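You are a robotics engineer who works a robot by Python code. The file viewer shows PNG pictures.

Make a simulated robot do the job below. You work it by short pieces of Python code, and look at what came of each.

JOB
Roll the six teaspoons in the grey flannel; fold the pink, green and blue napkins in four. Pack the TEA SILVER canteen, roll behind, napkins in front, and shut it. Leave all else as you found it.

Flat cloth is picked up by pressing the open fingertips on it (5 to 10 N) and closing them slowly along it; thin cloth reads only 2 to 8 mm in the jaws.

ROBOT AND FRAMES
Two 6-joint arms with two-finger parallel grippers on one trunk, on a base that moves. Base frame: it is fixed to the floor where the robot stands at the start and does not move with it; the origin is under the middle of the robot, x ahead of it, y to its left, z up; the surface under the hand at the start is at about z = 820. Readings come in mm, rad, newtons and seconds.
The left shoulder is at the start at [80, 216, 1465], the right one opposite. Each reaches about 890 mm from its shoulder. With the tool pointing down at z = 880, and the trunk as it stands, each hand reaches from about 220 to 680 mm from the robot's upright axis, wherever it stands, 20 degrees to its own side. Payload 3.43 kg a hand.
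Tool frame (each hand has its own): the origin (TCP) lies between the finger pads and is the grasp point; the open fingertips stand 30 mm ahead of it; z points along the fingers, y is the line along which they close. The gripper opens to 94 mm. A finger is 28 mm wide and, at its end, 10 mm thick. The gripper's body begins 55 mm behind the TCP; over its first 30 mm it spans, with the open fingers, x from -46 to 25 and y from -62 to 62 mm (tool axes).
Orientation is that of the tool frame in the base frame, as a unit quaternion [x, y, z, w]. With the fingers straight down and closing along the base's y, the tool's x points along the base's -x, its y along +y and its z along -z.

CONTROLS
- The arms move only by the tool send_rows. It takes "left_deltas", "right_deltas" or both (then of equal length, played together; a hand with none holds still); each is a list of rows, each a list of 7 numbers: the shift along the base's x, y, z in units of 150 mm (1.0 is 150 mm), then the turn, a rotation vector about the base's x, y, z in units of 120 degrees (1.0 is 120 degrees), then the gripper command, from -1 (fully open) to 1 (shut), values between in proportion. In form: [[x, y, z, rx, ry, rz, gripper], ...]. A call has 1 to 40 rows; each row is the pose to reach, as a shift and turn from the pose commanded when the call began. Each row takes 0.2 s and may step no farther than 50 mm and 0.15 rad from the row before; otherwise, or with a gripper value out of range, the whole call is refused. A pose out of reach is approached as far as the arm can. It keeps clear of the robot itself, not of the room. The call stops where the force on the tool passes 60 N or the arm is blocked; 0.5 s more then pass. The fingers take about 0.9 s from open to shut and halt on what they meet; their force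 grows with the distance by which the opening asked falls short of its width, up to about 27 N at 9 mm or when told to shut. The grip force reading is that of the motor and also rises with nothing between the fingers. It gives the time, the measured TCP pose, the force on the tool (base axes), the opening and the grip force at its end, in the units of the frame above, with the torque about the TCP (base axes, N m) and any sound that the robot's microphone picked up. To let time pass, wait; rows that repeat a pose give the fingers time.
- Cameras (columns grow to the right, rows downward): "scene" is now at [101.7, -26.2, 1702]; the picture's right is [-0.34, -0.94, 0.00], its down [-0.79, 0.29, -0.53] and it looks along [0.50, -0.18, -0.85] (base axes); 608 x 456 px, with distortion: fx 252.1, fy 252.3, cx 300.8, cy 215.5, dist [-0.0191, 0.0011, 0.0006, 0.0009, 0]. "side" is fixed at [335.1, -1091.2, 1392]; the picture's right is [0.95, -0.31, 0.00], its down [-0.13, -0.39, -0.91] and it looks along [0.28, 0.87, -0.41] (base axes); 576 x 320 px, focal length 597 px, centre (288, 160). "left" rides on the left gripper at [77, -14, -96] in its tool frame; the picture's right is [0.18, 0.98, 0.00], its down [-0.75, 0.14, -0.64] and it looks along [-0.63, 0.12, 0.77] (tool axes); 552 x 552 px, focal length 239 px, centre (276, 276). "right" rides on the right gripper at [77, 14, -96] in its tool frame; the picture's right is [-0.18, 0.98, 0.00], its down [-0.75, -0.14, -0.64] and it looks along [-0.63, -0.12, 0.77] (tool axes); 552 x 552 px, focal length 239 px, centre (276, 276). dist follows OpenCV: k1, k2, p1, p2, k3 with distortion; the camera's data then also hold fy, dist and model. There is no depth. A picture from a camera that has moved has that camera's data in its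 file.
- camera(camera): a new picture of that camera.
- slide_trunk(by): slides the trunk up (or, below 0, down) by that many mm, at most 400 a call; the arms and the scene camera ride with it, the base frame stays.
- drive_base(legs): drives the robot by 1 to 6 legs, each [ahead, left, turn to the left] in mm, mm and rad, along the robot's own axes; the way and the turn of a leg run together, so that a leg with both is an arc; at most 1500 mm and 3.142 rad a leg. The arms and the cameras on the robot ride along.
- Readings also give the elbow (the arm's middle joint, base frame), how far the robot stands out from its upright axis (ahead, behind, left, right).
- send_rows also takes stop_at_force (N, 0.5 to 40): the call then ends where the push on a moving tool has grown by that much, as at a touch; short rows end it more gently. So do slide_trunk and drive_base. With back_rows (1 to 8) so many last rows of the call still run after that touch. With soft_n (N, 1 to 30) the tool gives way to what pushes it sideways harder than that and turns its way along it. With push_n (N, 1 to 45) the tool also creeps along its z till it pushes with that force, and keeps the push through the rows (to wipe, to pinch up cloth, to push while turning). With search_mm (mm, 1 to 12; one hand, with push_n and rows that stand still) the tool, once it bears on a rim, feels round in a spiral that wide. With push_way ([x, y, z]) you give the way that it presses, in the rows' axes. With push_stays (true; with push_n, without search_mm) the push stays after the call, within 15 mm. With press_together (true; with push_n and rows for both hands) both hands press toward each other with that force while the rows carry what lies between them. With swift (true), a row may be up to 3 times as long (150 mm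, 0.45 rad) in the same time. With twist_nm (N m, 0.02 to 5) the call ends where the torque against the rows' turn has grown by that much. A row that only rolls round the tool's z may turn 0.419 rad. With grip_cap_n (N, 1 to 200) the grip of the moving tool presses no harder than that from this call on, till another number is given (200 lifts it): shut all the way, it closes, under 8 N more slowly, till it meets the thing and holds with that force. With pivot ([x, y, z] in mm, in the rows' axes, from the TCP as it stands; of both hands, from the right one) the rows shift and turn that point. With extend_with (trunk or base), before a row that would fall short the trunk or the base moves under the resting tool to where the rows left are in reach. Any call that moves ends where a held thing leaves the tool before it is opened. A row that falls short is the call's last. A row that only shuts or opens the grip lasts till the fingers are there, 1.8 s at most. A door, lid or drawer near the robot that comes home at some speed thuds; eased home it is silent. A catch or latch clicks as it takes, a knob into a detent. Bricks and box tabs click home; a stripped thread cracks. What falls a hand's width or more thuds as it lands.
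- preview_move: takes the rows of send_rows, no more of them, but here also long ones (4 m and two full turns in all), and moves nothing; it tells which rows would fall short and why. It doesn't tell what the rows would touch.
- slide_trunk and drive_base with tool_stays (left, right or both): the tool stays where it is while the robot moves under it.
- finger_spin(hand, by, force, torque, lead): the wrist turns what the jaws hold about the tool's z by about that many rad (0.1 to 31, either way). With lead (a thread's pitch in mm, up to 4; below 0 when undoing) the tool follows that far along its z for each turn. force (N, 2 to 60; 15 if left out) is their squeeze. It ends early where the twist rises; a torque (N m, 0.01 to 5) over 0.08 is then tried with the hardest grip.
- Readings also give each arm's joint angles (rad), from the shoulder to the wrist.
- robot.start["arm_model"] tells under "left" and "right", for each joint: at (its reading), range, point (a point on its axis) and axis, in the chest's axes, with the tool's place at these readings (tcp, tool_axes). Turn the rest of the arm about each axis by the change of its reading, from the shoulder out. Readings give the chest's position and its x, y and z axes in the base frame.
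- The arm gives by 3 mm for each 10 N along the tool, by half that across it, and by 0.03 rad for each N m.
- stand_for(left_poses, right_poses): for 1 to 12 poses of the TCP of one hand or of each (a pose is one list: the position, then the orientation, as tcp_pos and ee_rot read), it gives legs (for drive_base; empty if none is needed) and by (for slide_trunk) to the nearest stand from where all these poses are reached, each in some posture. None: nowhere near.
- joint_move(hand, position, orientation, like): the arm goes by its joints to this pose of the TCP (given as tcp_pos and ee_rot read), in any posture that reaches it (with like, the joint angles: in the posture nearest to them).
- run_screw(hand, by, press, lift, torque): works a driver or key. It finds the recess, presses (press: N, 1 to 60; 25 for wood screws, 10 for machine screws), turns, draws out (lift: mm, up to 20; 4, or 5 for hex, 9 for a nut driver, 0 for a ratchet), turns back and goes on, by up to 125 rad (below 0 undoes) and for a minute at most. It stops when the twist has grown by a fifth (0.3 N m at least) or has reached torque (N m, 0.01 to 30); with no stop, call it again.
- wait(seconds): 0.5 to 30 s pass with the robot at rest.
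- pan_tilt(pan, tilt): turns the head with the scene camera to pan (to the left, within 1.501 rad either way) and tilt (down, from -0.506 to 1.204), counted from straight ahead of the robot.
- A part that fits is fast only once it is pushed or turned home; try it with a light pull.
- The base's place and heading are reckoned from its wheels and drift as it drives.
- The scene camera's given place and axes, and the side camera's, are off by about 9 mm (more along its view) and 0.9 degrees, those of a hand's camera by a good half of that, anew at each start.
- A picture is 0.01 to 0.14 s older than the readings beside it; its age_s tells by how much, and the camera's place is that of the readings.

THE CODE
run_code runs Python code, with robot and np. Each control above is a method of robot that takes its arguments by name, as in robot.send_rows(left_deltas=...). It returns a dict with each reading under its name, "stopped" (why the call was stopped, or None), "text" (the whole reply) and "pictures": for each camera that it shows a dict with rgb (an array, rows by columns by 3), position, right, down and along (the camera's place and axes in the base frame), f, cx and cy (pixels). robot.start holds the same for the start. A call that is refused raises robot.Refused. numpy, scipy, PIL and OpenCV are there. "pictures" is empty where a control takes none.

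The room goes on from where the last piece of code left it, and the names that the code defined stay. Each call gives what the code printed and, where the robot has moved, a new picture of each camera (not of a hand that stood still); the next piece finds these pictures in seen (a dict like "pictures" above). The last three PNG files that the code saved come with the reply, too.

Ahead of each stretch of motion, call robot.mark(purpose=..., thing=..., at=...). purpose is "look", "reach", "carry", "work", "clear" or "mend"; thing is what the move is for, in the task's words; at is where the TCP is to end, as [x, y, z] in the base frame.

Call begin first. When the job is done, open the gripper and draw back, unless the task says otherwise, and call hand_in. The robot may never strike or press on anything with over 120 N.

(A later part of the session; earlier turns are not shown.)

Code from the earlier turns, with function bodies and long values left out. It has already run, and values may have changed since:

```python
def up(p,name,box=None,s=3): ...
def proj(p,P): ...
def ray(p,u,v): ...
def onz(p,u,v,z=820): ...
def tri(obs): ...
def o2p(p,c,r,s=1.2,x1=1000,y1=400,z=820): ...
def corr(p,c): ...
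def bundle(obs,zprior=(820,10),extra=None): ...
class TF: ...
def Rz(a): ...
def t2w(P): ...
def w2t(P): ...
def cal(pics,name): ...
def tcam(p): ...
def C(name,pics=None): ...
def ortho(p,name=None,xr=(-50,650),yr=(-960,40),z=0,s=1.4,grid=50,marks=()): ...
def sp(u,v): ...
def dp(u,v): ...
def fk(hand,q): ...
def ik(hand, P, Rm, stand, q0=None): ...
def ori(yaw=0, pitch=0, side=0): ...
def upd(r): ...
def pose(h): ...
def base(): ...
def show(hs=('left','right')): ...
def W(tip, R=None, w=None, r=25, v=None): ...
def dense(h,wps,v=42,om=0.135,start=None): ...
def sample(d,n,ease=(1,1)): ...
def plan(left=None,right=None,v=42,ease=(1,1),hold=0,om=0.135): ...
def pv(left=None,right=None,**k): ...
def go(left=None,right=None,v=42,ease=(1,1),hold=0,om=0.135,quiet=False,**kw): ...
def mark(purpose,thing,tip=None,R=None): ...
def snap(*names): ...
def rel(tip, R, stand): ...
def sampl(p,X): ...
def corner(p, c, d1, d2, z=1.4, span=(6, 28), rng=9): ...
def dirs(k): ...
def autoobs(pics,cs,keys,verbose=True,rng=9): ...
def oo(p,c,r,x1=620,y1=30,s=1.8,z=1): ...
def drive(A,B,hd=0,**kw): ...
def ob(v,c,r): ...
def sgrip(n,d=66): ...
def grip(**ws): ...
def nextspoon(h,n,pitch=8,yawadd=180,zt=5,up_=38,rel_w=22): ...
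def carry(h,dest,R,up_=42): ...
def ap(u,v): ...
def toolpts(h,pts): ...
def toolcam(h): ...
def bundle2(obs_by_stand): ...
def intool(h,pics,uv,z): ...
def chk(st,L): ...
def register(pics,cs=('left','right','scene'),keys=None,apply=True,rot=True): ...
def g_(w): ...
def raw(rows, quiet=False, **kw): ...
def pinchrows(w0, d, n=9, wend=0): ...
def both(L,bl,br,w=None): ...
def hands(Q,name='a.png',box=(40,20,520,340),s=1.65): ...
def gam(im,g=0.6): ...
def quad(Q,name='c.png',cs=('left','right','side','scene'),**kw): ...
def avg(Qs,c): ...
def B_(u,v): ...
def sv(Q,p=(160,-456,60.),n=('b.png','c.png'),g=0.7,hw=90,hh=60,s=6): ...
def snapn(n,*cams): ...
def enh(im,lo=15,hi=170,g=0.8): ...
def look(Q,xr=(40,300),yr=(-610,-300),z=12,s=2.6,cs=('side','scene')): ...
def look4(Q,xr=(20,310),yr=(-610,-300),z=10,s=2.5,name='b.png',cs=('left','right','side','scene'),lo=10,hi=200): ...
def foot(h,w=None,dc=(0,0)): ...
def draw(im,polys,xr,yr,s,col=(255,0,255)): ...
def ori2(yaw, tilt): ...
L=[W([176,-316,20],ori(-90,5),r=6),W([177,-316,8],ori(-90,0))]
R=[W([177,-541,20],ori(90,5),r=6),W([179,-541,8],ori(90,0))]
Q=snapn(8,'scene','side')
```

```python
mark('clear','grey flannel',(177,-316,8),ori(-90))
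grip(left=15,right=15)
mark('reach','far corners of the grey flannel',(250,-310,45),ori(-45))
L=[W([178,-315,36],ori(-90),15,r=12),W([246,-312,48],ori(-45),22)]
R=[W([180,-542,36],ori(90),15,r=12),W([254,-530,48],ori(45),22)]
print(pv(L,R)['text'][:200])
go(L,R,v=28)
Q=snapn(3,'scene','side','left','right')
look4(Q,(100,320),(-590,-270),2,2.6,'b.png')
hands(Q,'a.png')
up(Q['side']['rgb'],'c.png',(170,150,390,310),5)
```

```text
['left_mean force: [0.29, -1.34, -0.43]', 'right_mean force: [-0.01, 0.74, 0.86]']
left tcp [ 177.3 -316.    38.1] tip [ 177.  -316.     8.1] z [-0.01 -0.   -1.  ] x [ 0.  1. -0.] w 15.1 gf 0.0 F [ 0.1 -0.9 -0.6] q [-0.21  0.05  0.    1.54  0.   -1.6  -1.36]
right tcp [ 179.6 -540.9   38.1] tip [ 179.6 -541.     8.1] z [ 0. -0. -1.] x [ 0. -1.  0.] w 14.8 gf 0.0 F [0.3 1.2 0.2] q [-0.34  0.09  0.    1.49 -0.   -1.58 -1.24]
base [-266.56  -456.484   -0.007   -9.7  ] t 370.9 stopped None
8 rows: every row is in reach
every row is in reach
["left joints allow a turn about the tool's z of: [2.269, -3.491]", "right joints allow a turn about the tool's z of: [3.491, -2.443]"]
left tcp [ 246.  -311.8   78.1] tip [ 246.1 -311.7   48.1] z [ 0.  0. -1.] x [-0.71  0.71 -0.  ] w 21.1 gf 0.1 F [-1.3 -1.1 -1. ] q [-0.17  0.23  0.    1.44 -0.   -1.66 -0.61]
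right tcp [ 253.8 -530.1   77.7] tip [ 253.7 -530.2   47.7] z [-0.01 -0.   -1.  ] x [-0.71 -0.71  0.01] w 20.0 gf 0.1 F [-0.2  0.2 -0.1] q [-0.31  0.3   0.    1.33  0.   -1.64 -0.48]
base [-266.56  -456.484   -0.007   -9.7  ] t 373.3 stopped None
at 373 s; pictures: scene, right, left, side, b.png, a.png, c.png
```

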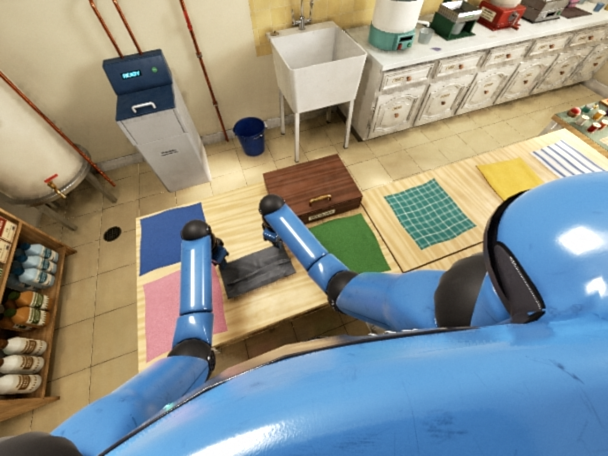

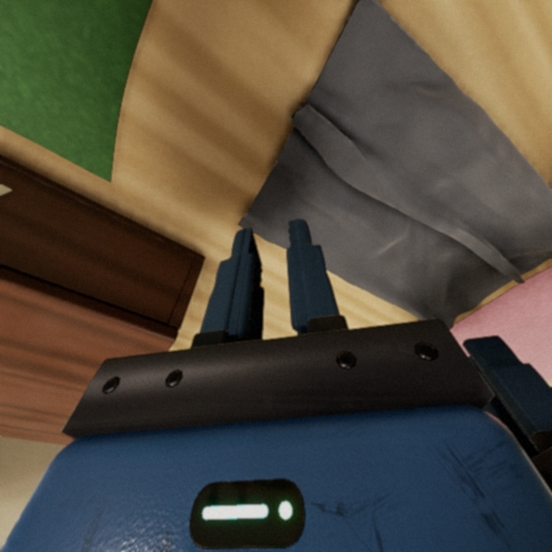

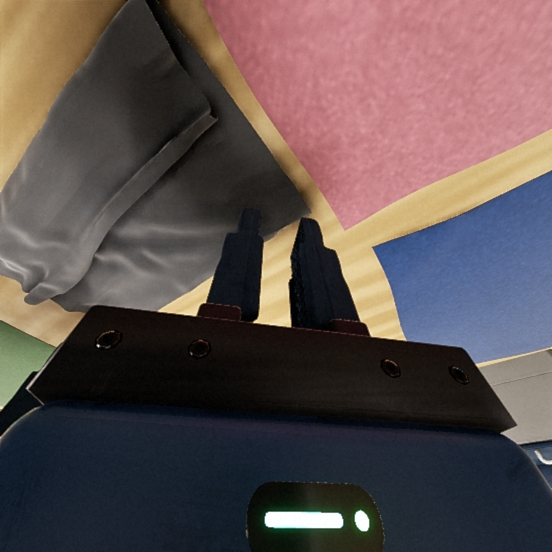

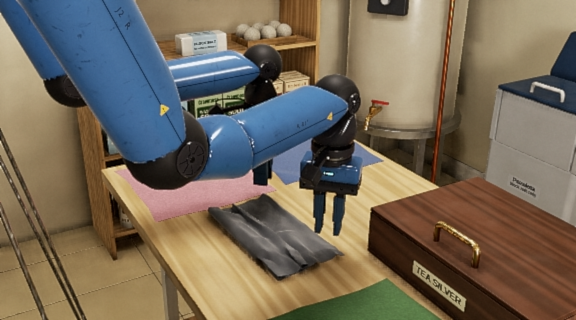

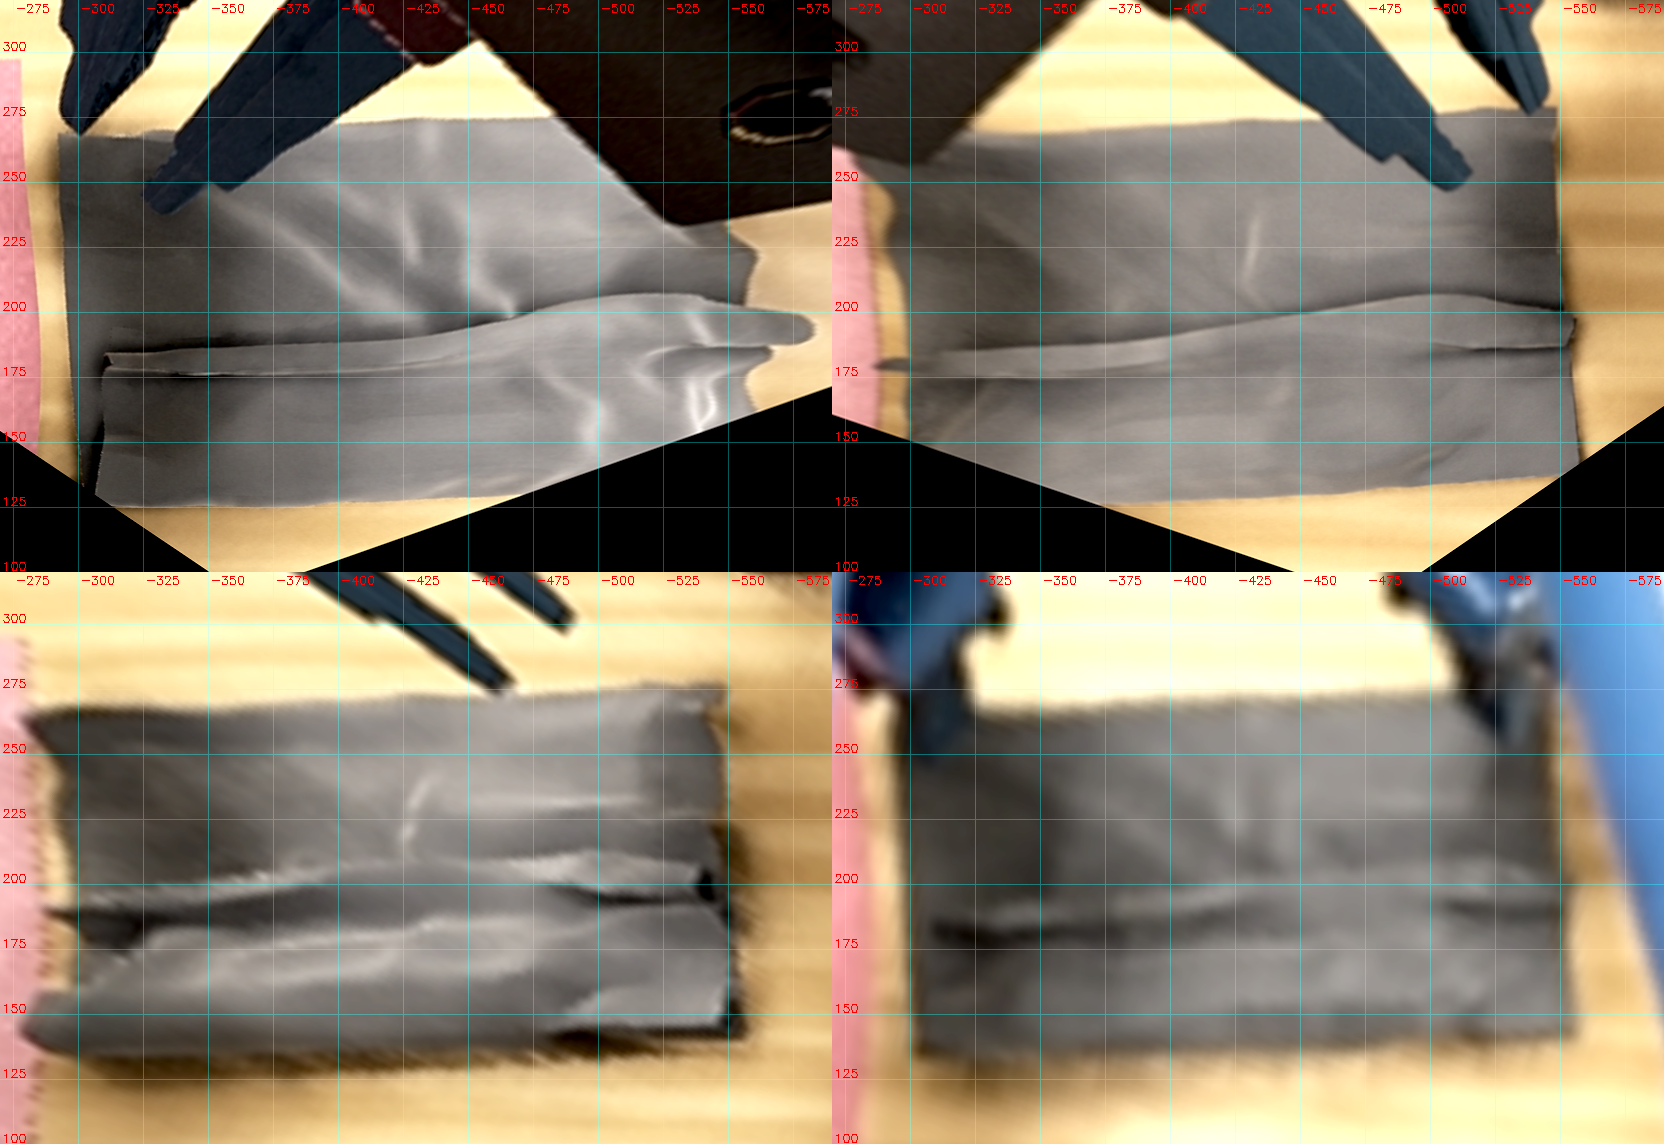

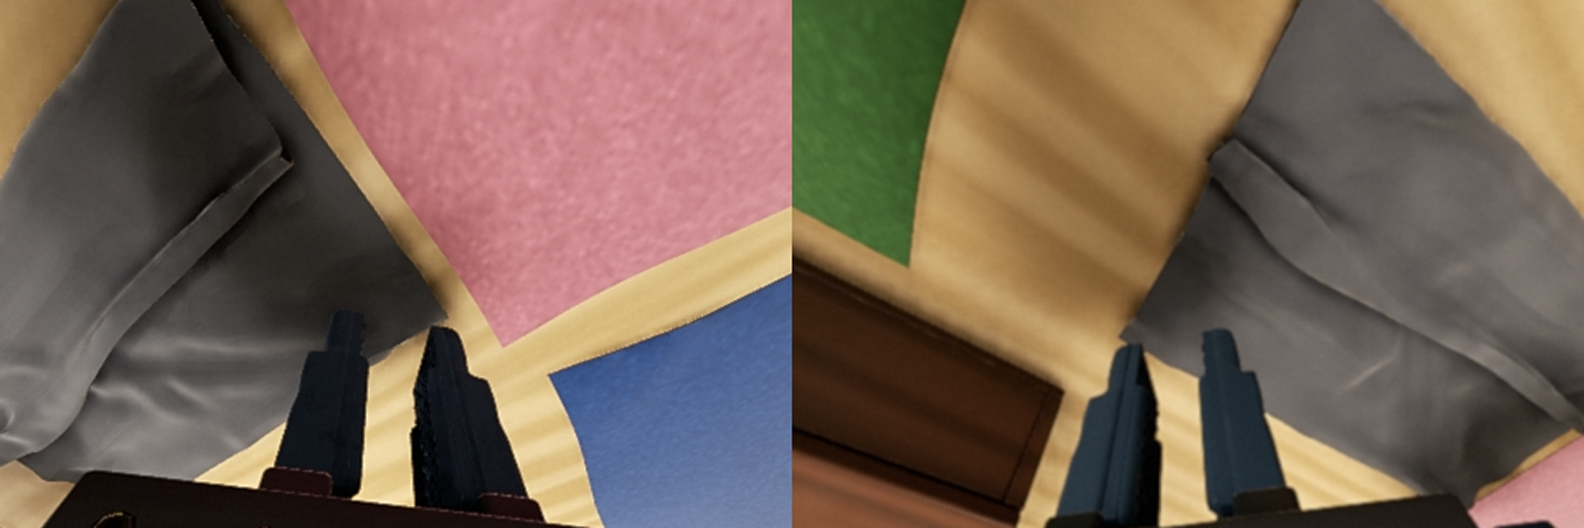

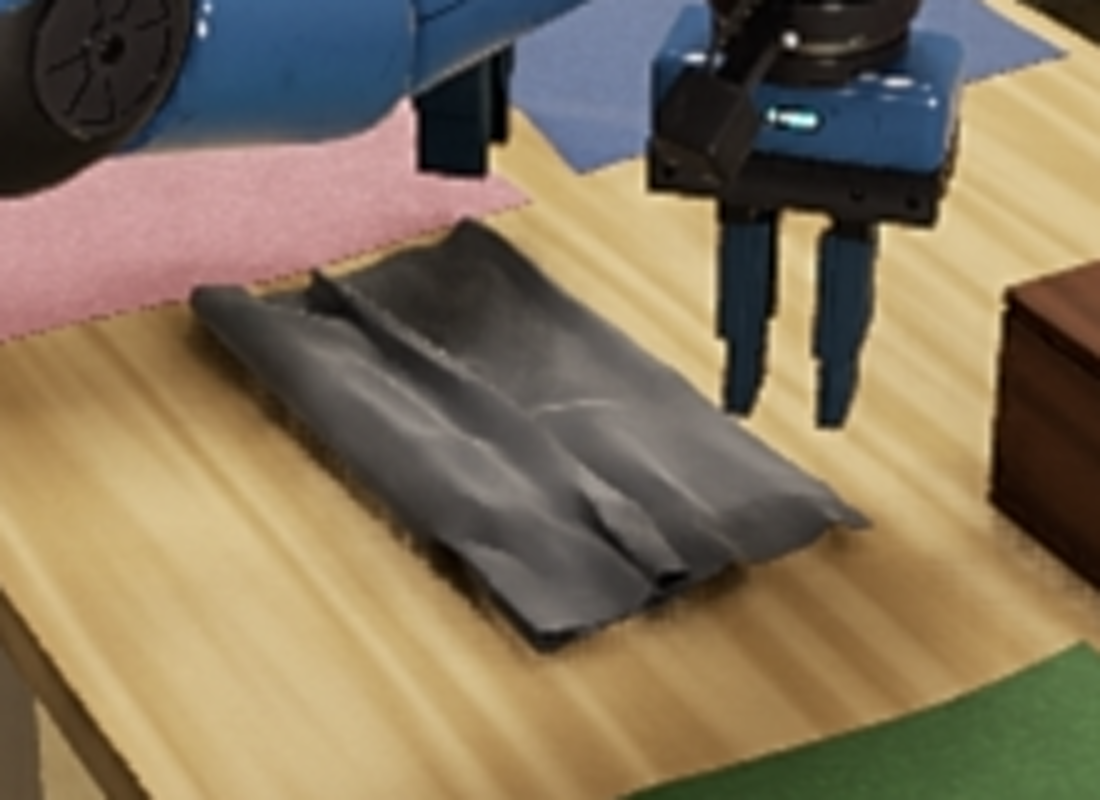

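```python
up(gam(Q['right']['rgb'],0.6),'a.png',(100,180,320,400),5)
up(gam(Q['left']['rgb'],0.6),'b.png',(200,120,400,290),6)
for p in (35,45,55):
    L,R=both([(256,3,0,5,None),(245,38,12,10,None),(183,77,p*.6,20,None),(140,60,p*.9,20,None),(118,22,p,10,None)],-312,-528)
    print(p,pv(L,R)['text'][:400])
```

```text
14 rows: every row is in reach
35 every row is in reach
14 rows: every row is in reach
45 every row is in reach
15 rows: every row is in reach
55 every row is in reach
at 373 s; pictures: scene, side, a.png, b.png
```

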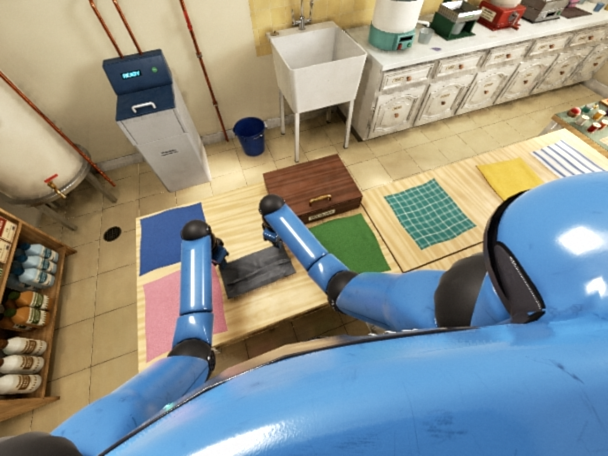

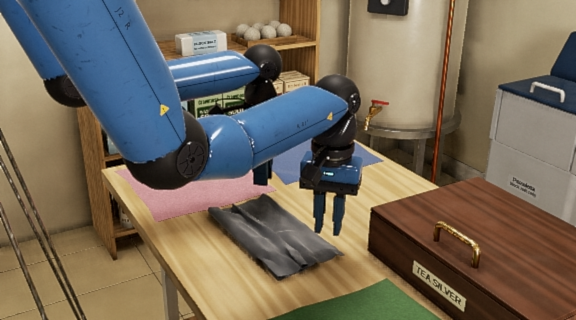

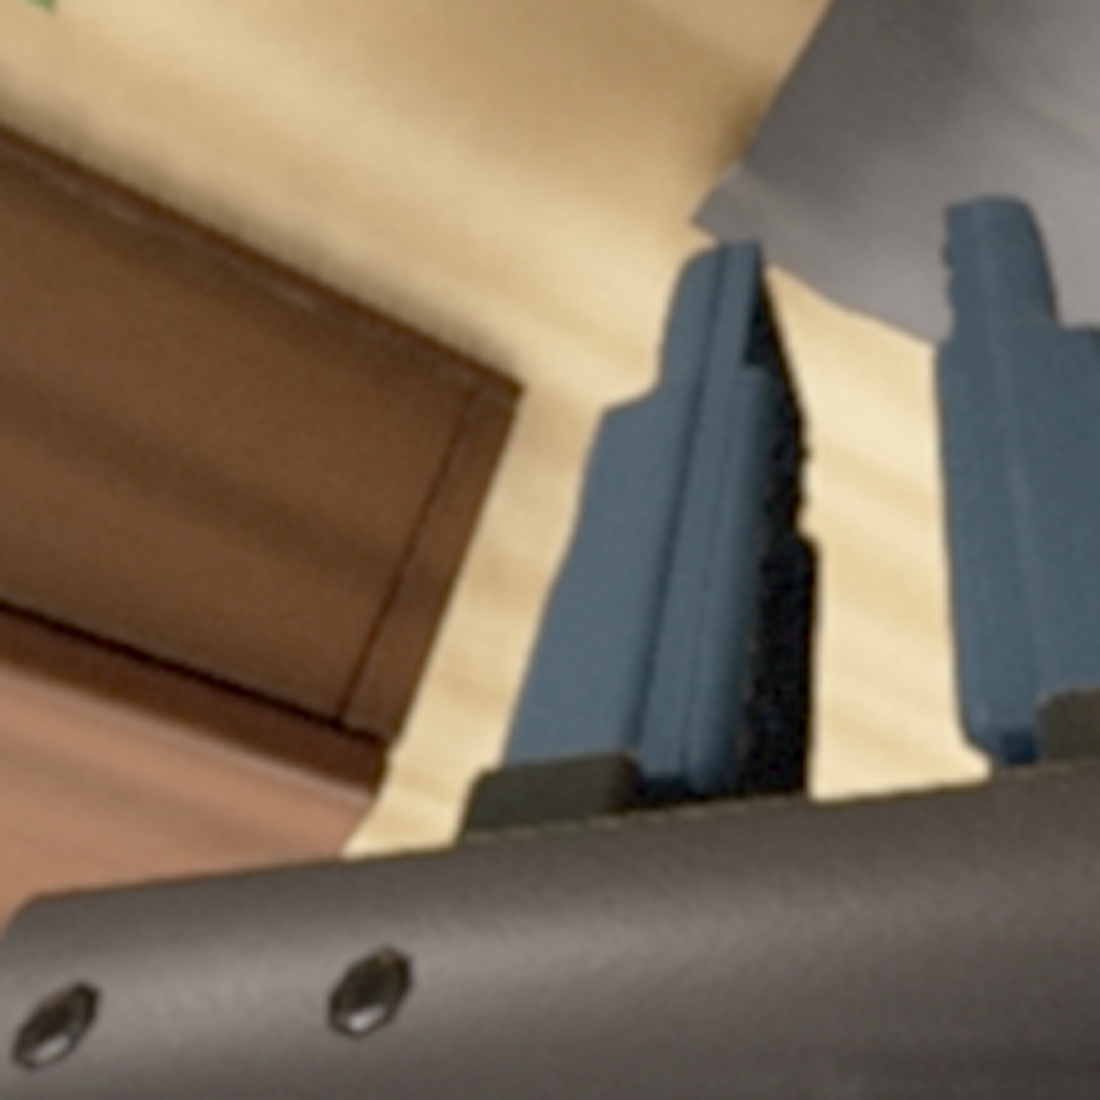

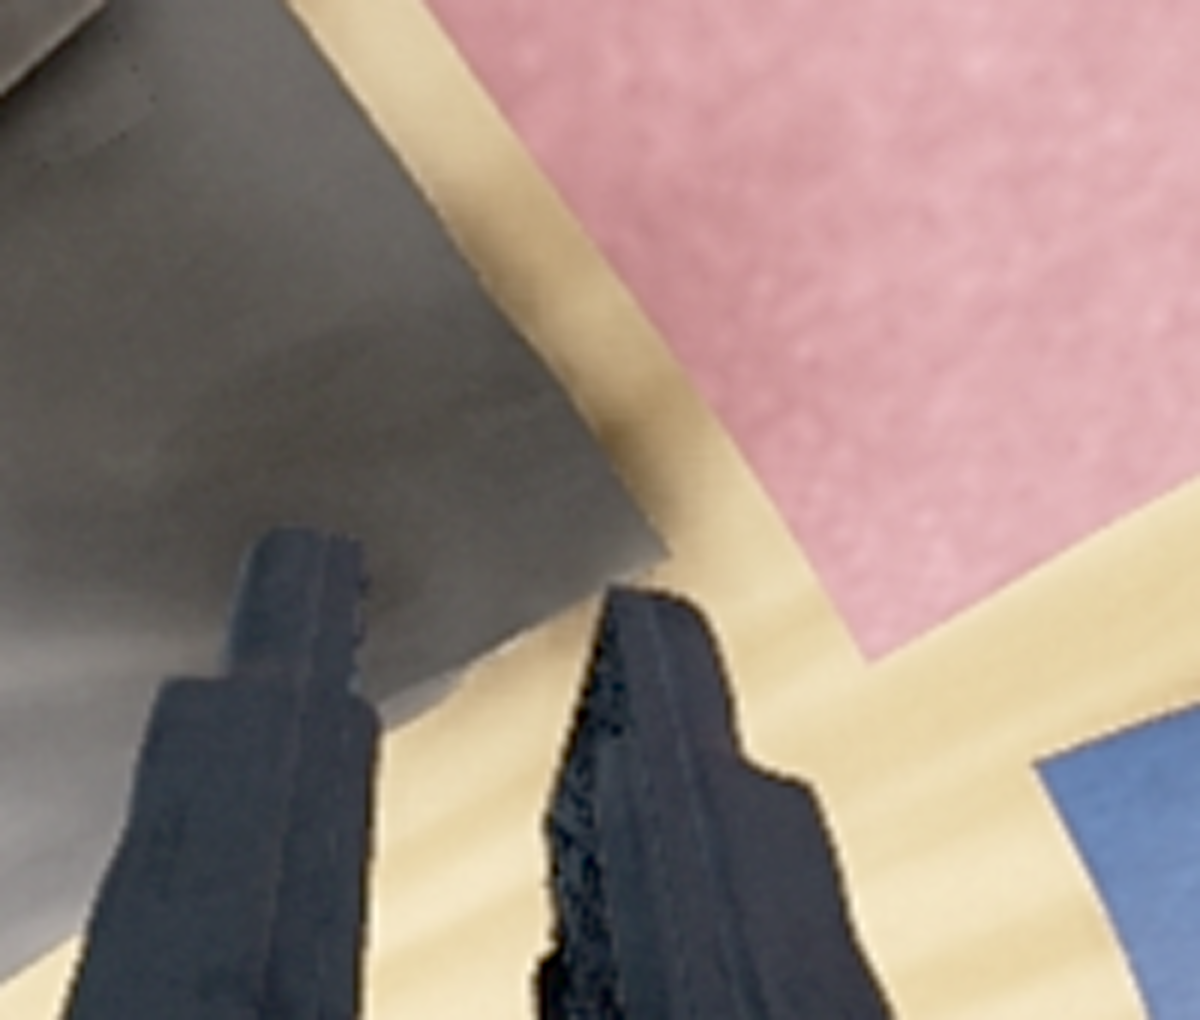

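```python
pr=C('right',Q);pl=C('left',Q);ps=C('side',Q)
print(pr['position'])
b=onz(pr,204.4,257.6,0);print('bottom',b)
for z in (75,80,85,90):print(z,onz(pr,175.6,340,z))
print('side top',tri([(pr,175.6,340),(ps,170+1008/5,150+290/5)]))
print('left peak',tri([(pl,200+668/6,120+553/6),(ps,170+467/5,150+219/5)]))
print('right corner',tri([(pr,100+692/5,180+219/5),(ps,170+870/5,150+523/5)]))
print('right kink',tri([(pr,100+752/5,180+150/5),(ps,170+830/5,150+510/5)]))
```

```text
[ 188.36  -576.644  173.845]
bottom [ 324.961 -557.588    0.   ]
75 [ 341.955 -554.139   75.   ]
80 [ 334.185 -555.277   80.   ]
85 [ 326.416 -556.415   85.   ]
90 [ 318.646 -557.554   90.   ]
side top (array([ 321.915, -557.145,   86.975]), [array([ 0.4, -1.3]), array([ 0.2, -0.4])])
left peak (array([ 260.677, -290.77 ,    9.677]), [array([-1.4, -4.6]), array([ 1.4, -0.8])])
right corner (array([ 276.268, -548.764,    3.438]), [array([ 0.8, -0.7]), array([ 0.5, -0.2])])
right kink (array([ 257.516, -548.995,   14.442]), [array([-0.3,  0.2]), array([-0.1,  0. ])])
at 373 s; pictures: none, as the robot has not moved
```

```python
mark('reach','far corners of the grey flannel',(257,-312,2.5),ori(-90))
L=[W([257.5,-312,26],ori(-90),26,r=8),W([257.5,-312,2.6],ori(-90),26,v=16)]
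R=[W([261,-529,26],ori(90,1),24,r=8),W([261,-529,2.6],ori(90,1),24,v=16)]
go(L,R,v=25)
Q=snapn(2,'left','right');hands(Q,'a.png',(140,120,420,330),2.8)
```

```text
["left joints allow a turn about the tool's z of: [1.571, -4.363]", "right joints allow a turn about the tool's z of: [4.189, -1.745]"]
left tcp [ 258.4 -311.7   32.8] tip [ 258.3 -311.7    2.8] z [-0.  0. -1.] x [-0.  1.  0.] w 24.2 gf 0.1 F [ 0.6 -0.1 -0.1] q [-0.17  0.28  0.    1.22 -0.   -1.5  -1.4 ]
right tcp [ 260.7 -528.7   32.8] tip [ 261.2 -528.6    2.8] z [ 0.02  0.   -1.  ] x [-0. -1. -0.] w 22.9 gf 0.0 F [0.6 0.2 0. ] q [-0.3   0.33  0.    1.15 -0.   -1.46 -1.26]
base [-266.56  -456.484   -0.007   -9.6  ] t 375.5 stopped None
at 376 s; pictures: scene, right, left, side, a.png
```

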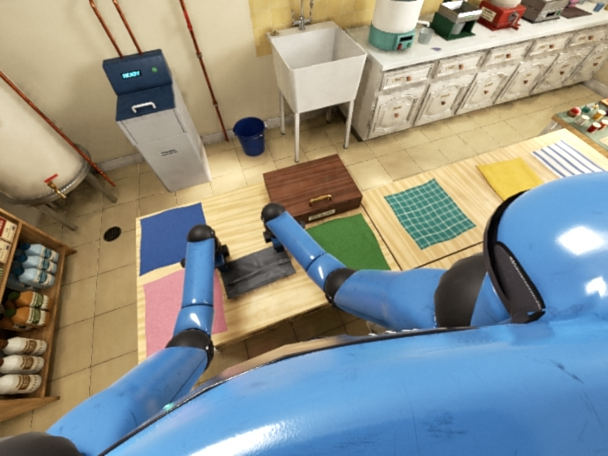

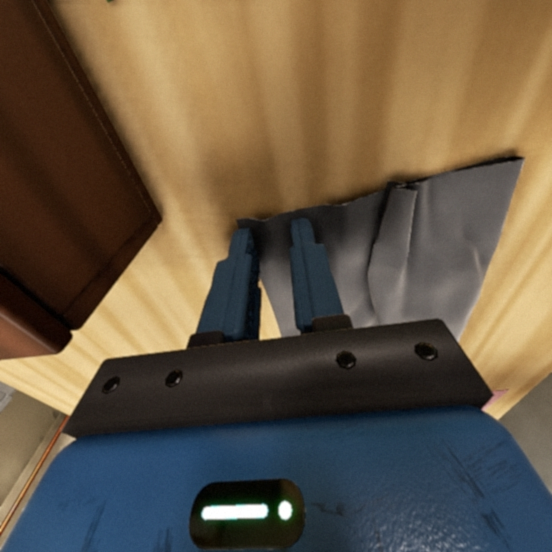

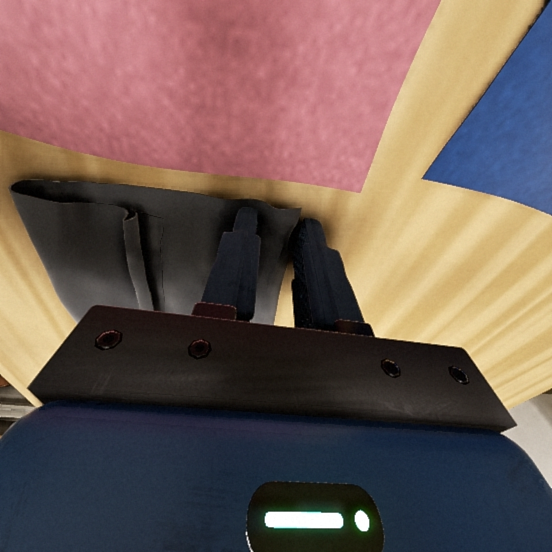

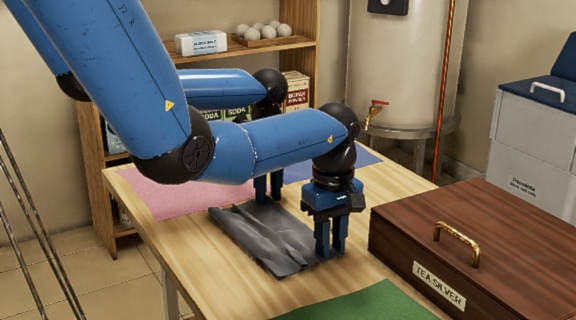

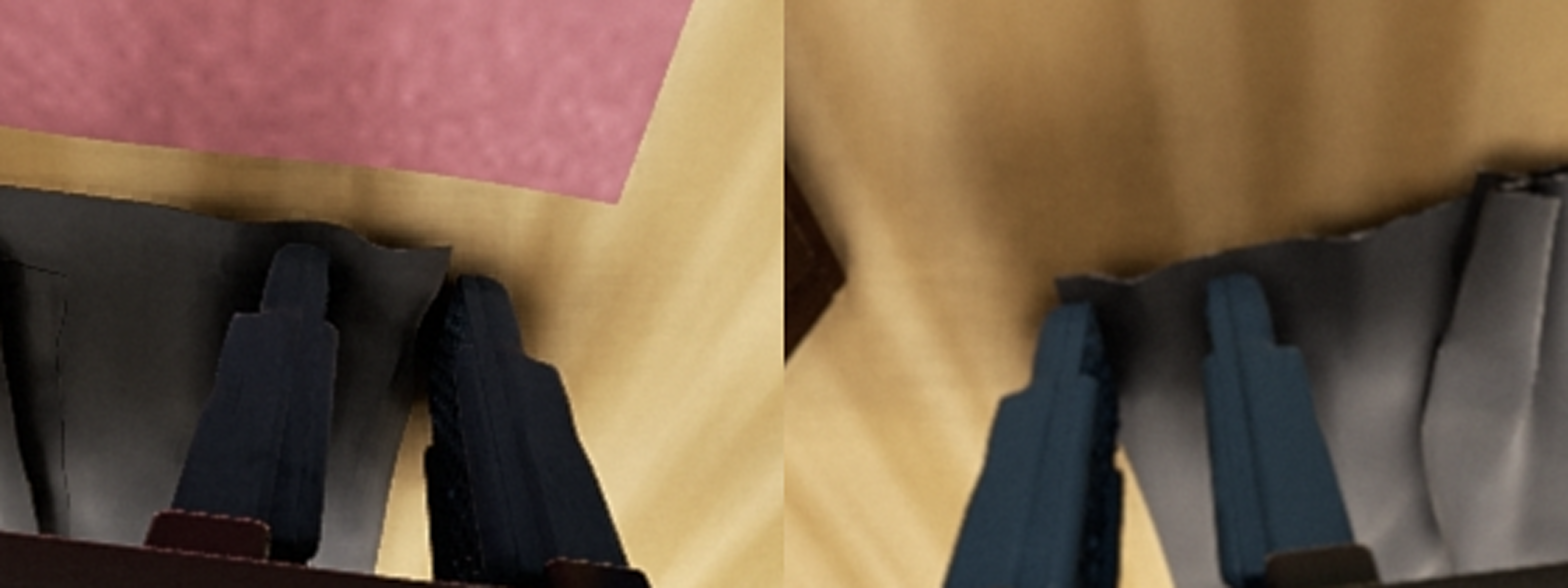

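```python
mark('work','pinch up the grey flannel',(258,-312,1.8),ori(-90))
rw=lambda w0:[(0,0,0,w) for w in (w0,w0,w0,.66*w0,.33*w0,0)]
raw({'left':rw(24.2),'right':rw(22.9)},push_n=6)
Q=snapn(2,'left','right');hands(Q,'a.png',(140,120,420,330),2.8)
```

```text
['left_mean force: [-0.36, -0.28, 5.83]', 'right_mean force: [0.13, 0.69, 5.89]']
left tcp [ 256.8 -311.9   31.7] tip [ 256.7 -311.8    1.7] z [-0.  0. -1.] x [-0.  1.  0.] w 7.0 gf 14.4 F [-0.4 -0.1  6.3] q [-0.17  0.28  0.    1.21 -0.   -1.5  -1.4 ]
right tcp [ 260.2 -528.7   32.4] tip [ 260.8 -528.6    2.4] z [ 0.02  0.   -1.  ] x [-0. -1. -0.] w 2.1 gf 18.3 F [0.5 0.5 6.4] q [-0.3   0.33  0.    1.15 -0.   -1.45 -1.26]
base [-266.56  -456.484   -0.007   -9.6  ] t 382.3 stopped None
at 382 s; pictures: scene, right, left, side, a.png
```

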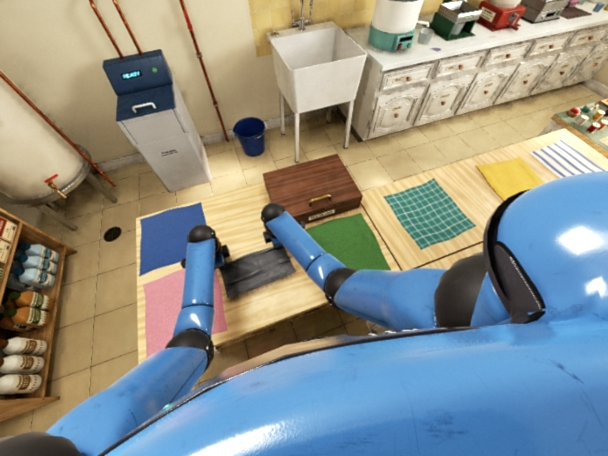

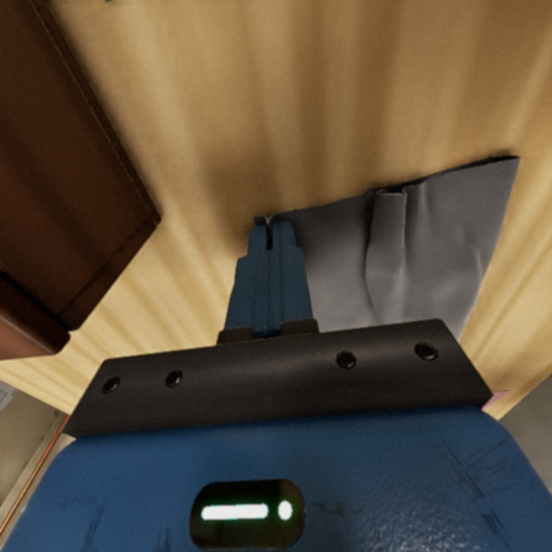

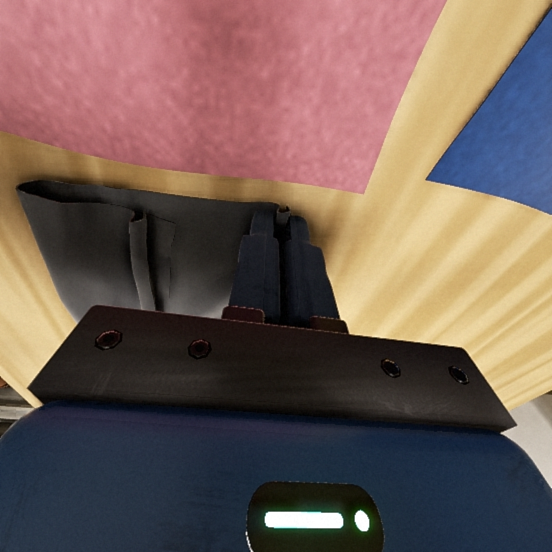

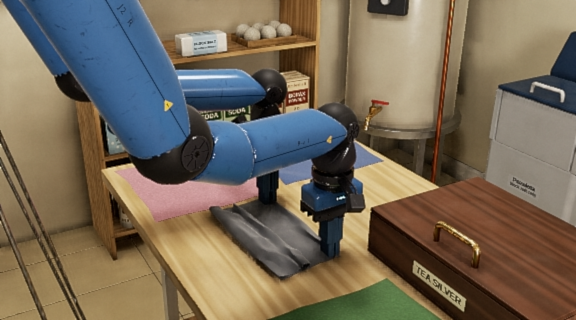

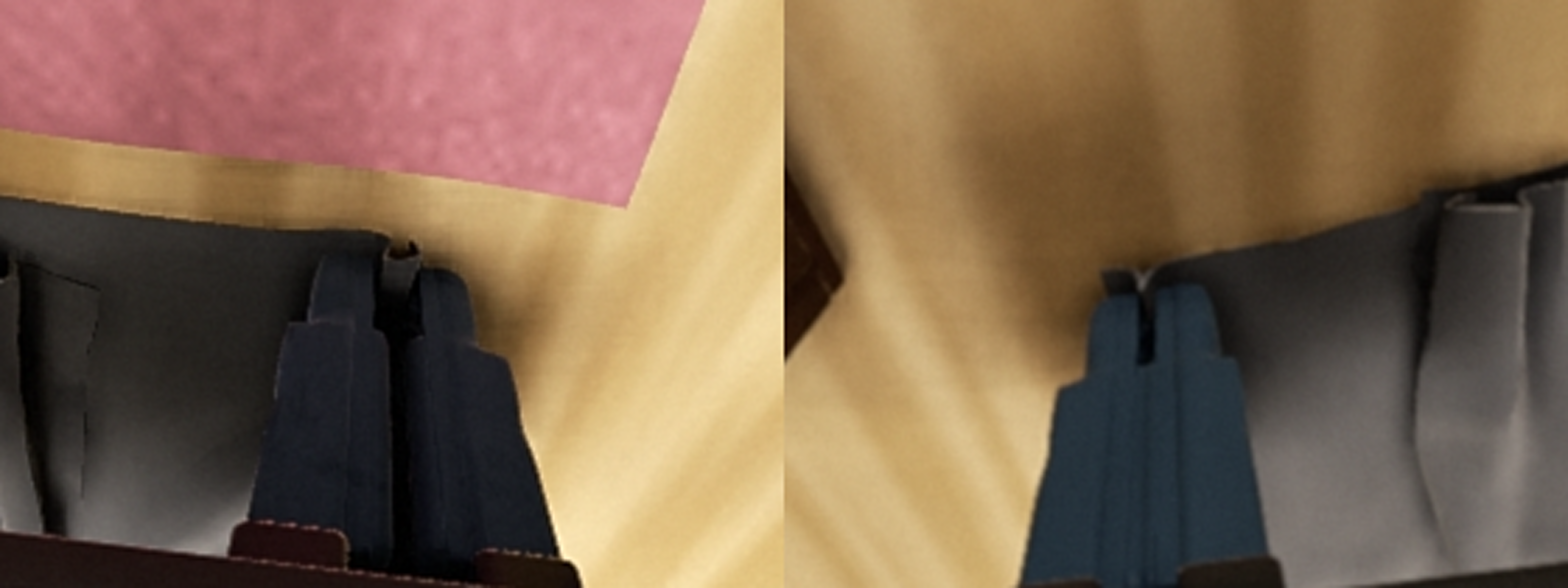

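```python
mark('work','roll the teaspoons in the grey flannel',(172,-312,76),ori(-90,36))
L=[W([254,-312,20],ori(-90,4),r=8),W([238,-311.5,50],ori(-90,14),r=14),W([208,-311,72],ori(-90,26),r=14),W([172,-311,76],ori(-90,38))]
R=[W([258,-528.6,20],ori(90,4),r=8),W([242,-529,51],ori(90,14),r=14),W([211,-530,74],ori(90,26),r=14),W([175,-530,78],ori(90,38))]
go(L,R,v=18)
Q=snapn(2,'scene','side','left','right')
hands(Q,'a.png')
up(Q['side']['rgb'],'b.png',(150,150,370,310),5)
up(Q['scene']['rgb'],'c.png',(190,230,330,330),7)
```

```text
["left joints allow a turn about the tool's z of: [1.745, -4.189]", "right joints allow a turn about the tool's z of: [3.84, -2.094]"]
left tcp [ 153.7 -311.2   96.6] tip [ 172.3 -311.2   73. ] z [ 0.62 -0.   -0.79] x [0.01 1.   0.  ] w 2.1 gf 27.2 F [ 0.6 -1.   1. ] q [-0.33 -0.36  0.    1.97 -0.25 -0.98 -1.17]
right tcp [ 157.5 -530.    98.9] tip [ 175.8 -529.8   75.2] z [ 0.61  0.01 -0.79] x [ 0.01 -1.   -0.  ] w 2.1 gf 18.5 F [ 1.8 -0.1 -0.9] q [-0.56 -0.27  0.    1.91 -0.37 -1.09 -0.93]
base [-266.56  -456.484   -0.007   -9.7  ] t 384.8 stopped None
at 385 s; pictures: scene, right, left, side, a.png, b.png, c.png
```

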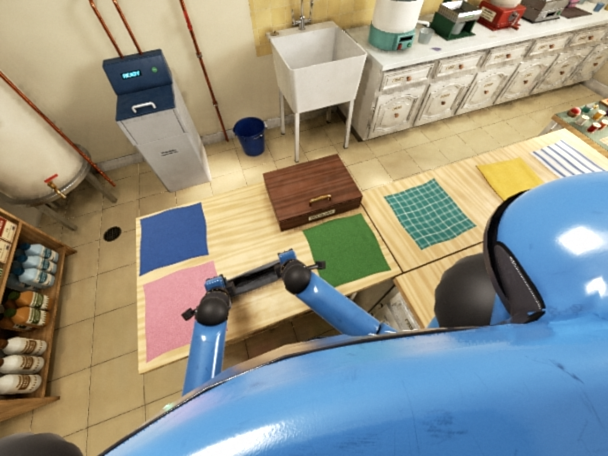

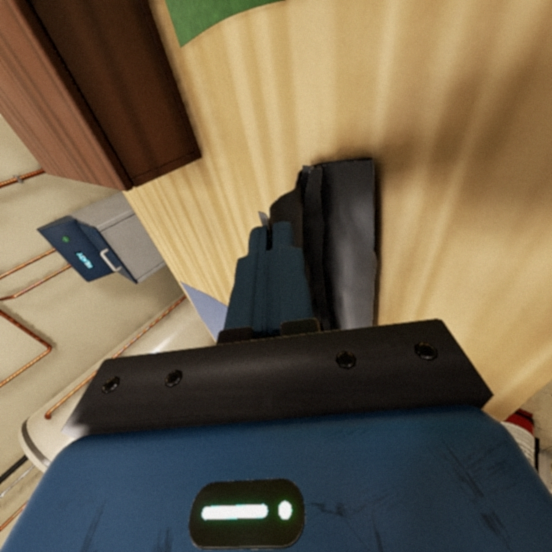

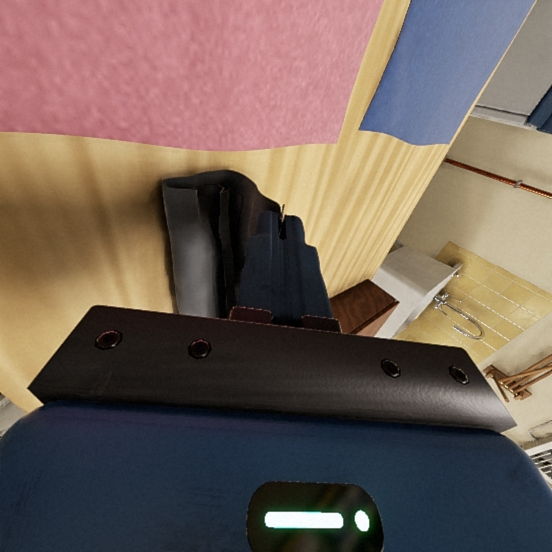

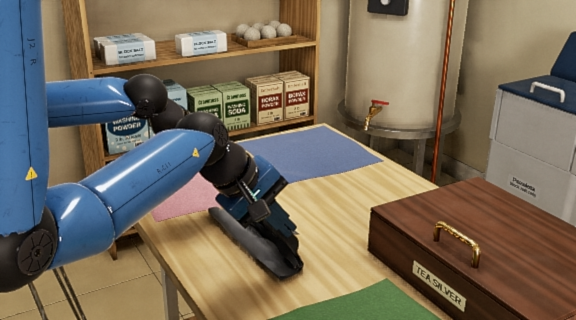

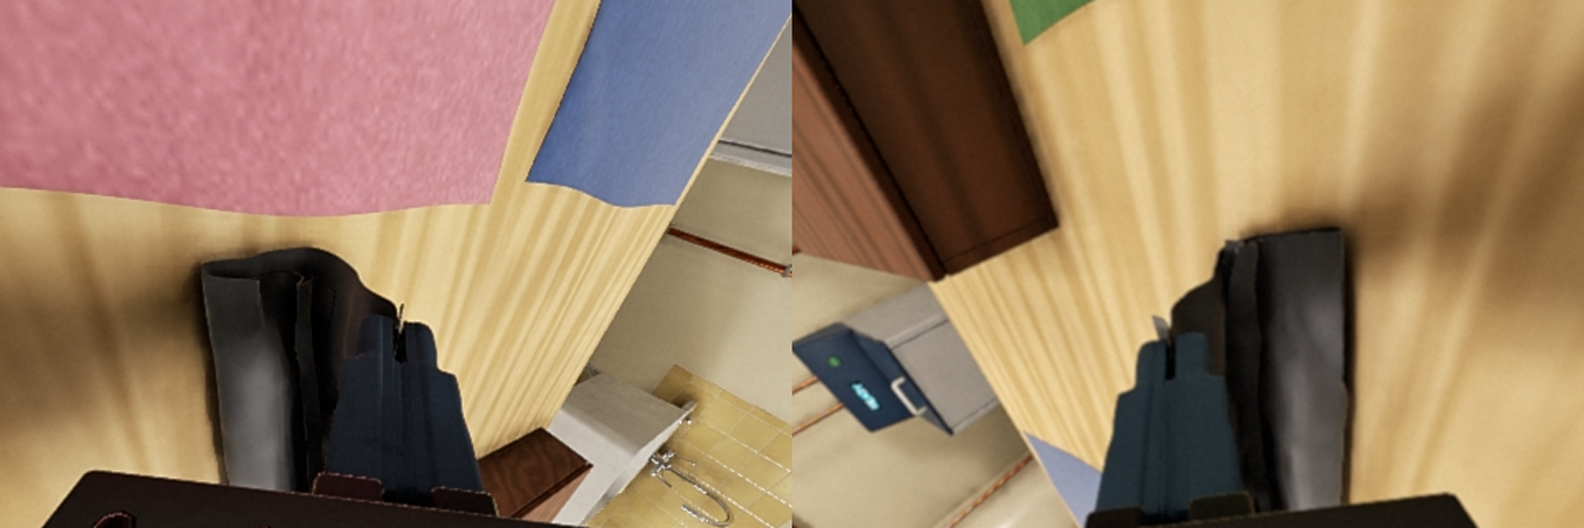

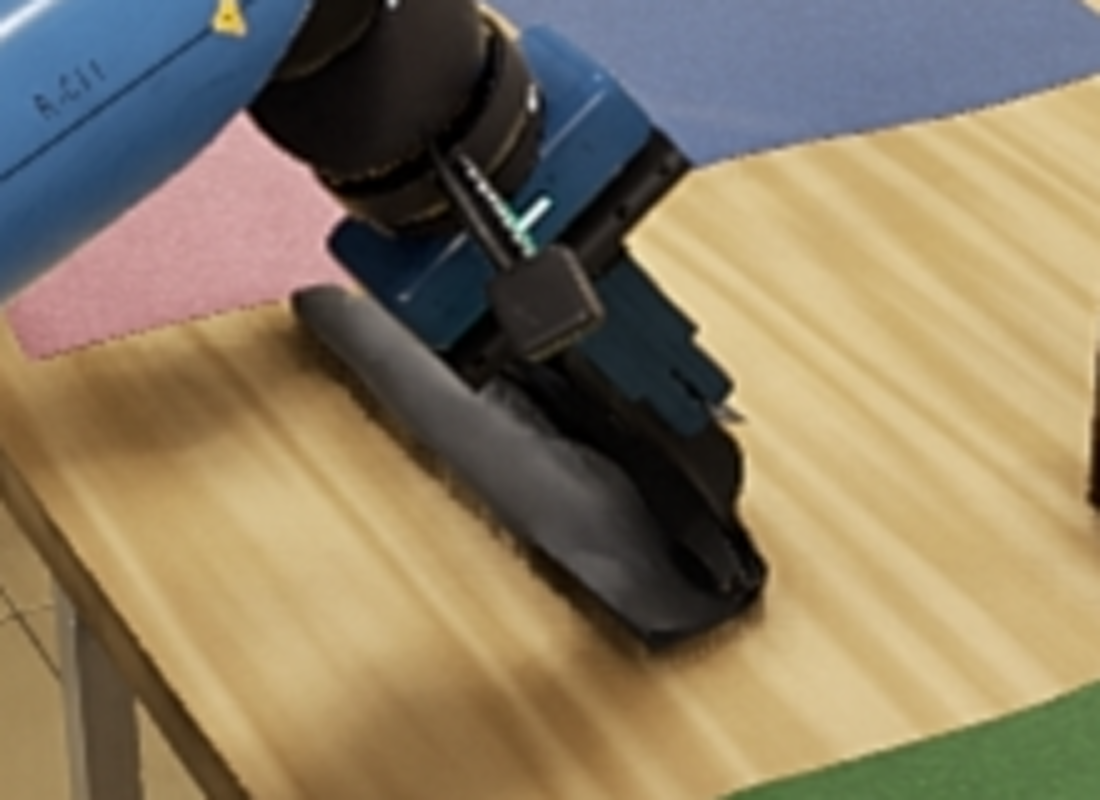

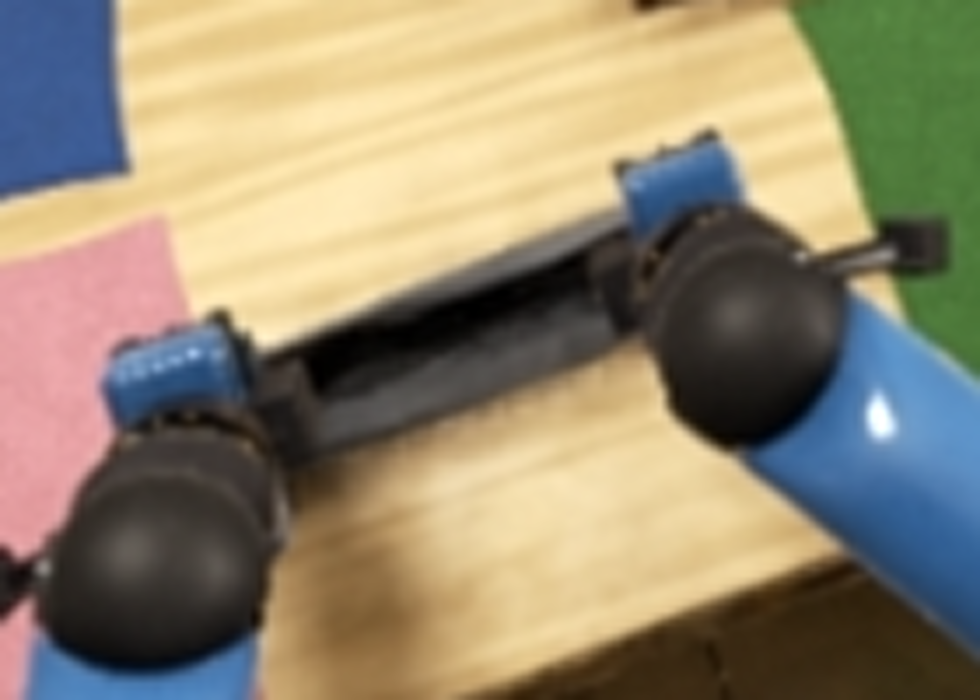

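```python
mark('work','roll the teaspoons in the grey flannel',(118,-311,42),ori(-90,54))
L=[W([140,-311,65],ori(-90,48),r=14),W([118,-311,42],ori(-90,54))]
R=[W([142,-530.5,67],ori(90,48),r=14),W([121,-531,44],ori(90,54))]
print(pv(L,R)['text'][:100])
go(L,R,v=14)
Q=snapn(2,'scene','side','left','right')
hands(Q,'a.png')
up(Q['side']['rgb'],'b.png',(150,150,370,310),5)
look4(Q,(60,250),(-590,-270),12,2.6,'c.png')
```

```text
4 rows: every row is in reach
every row is in reach
["left joints allow a turn about the tool's z of: [2.443, -3.316]", "right joints allow a turn about the tool's z of: [3.142, -2.793]"]
left tcp [  93.7 -311.3   59.7] tip [ 118.  -311.5   42.1] z [ 0.81 -0.01 -0.59] x [ 0.    1.   -0.01] w 2.1 gf 27.3 F [-1.1 -3.   1.1] q [-0.57 -0.55  0.    1.83 -0.87 -0.6  -0.43]
right tcp [  96.5 -530.5   61.8] tip [ 120.8 -530.7   44.2] z [ 0.81 -0.   -0.59] x [-0. -1.  0.] w 2.1 gf 18.8 F [ 1.5  1.6 -0.8] q [-0.88 -0.44  0.    1.77 -0.95 -0.88 -0.24]
base [-266.56  -456.484   -0.007   -9.7  ] t 386.6 stopped None
at 387 s; pictures: scene, right, left, side, a.png, b.png, c.png
```

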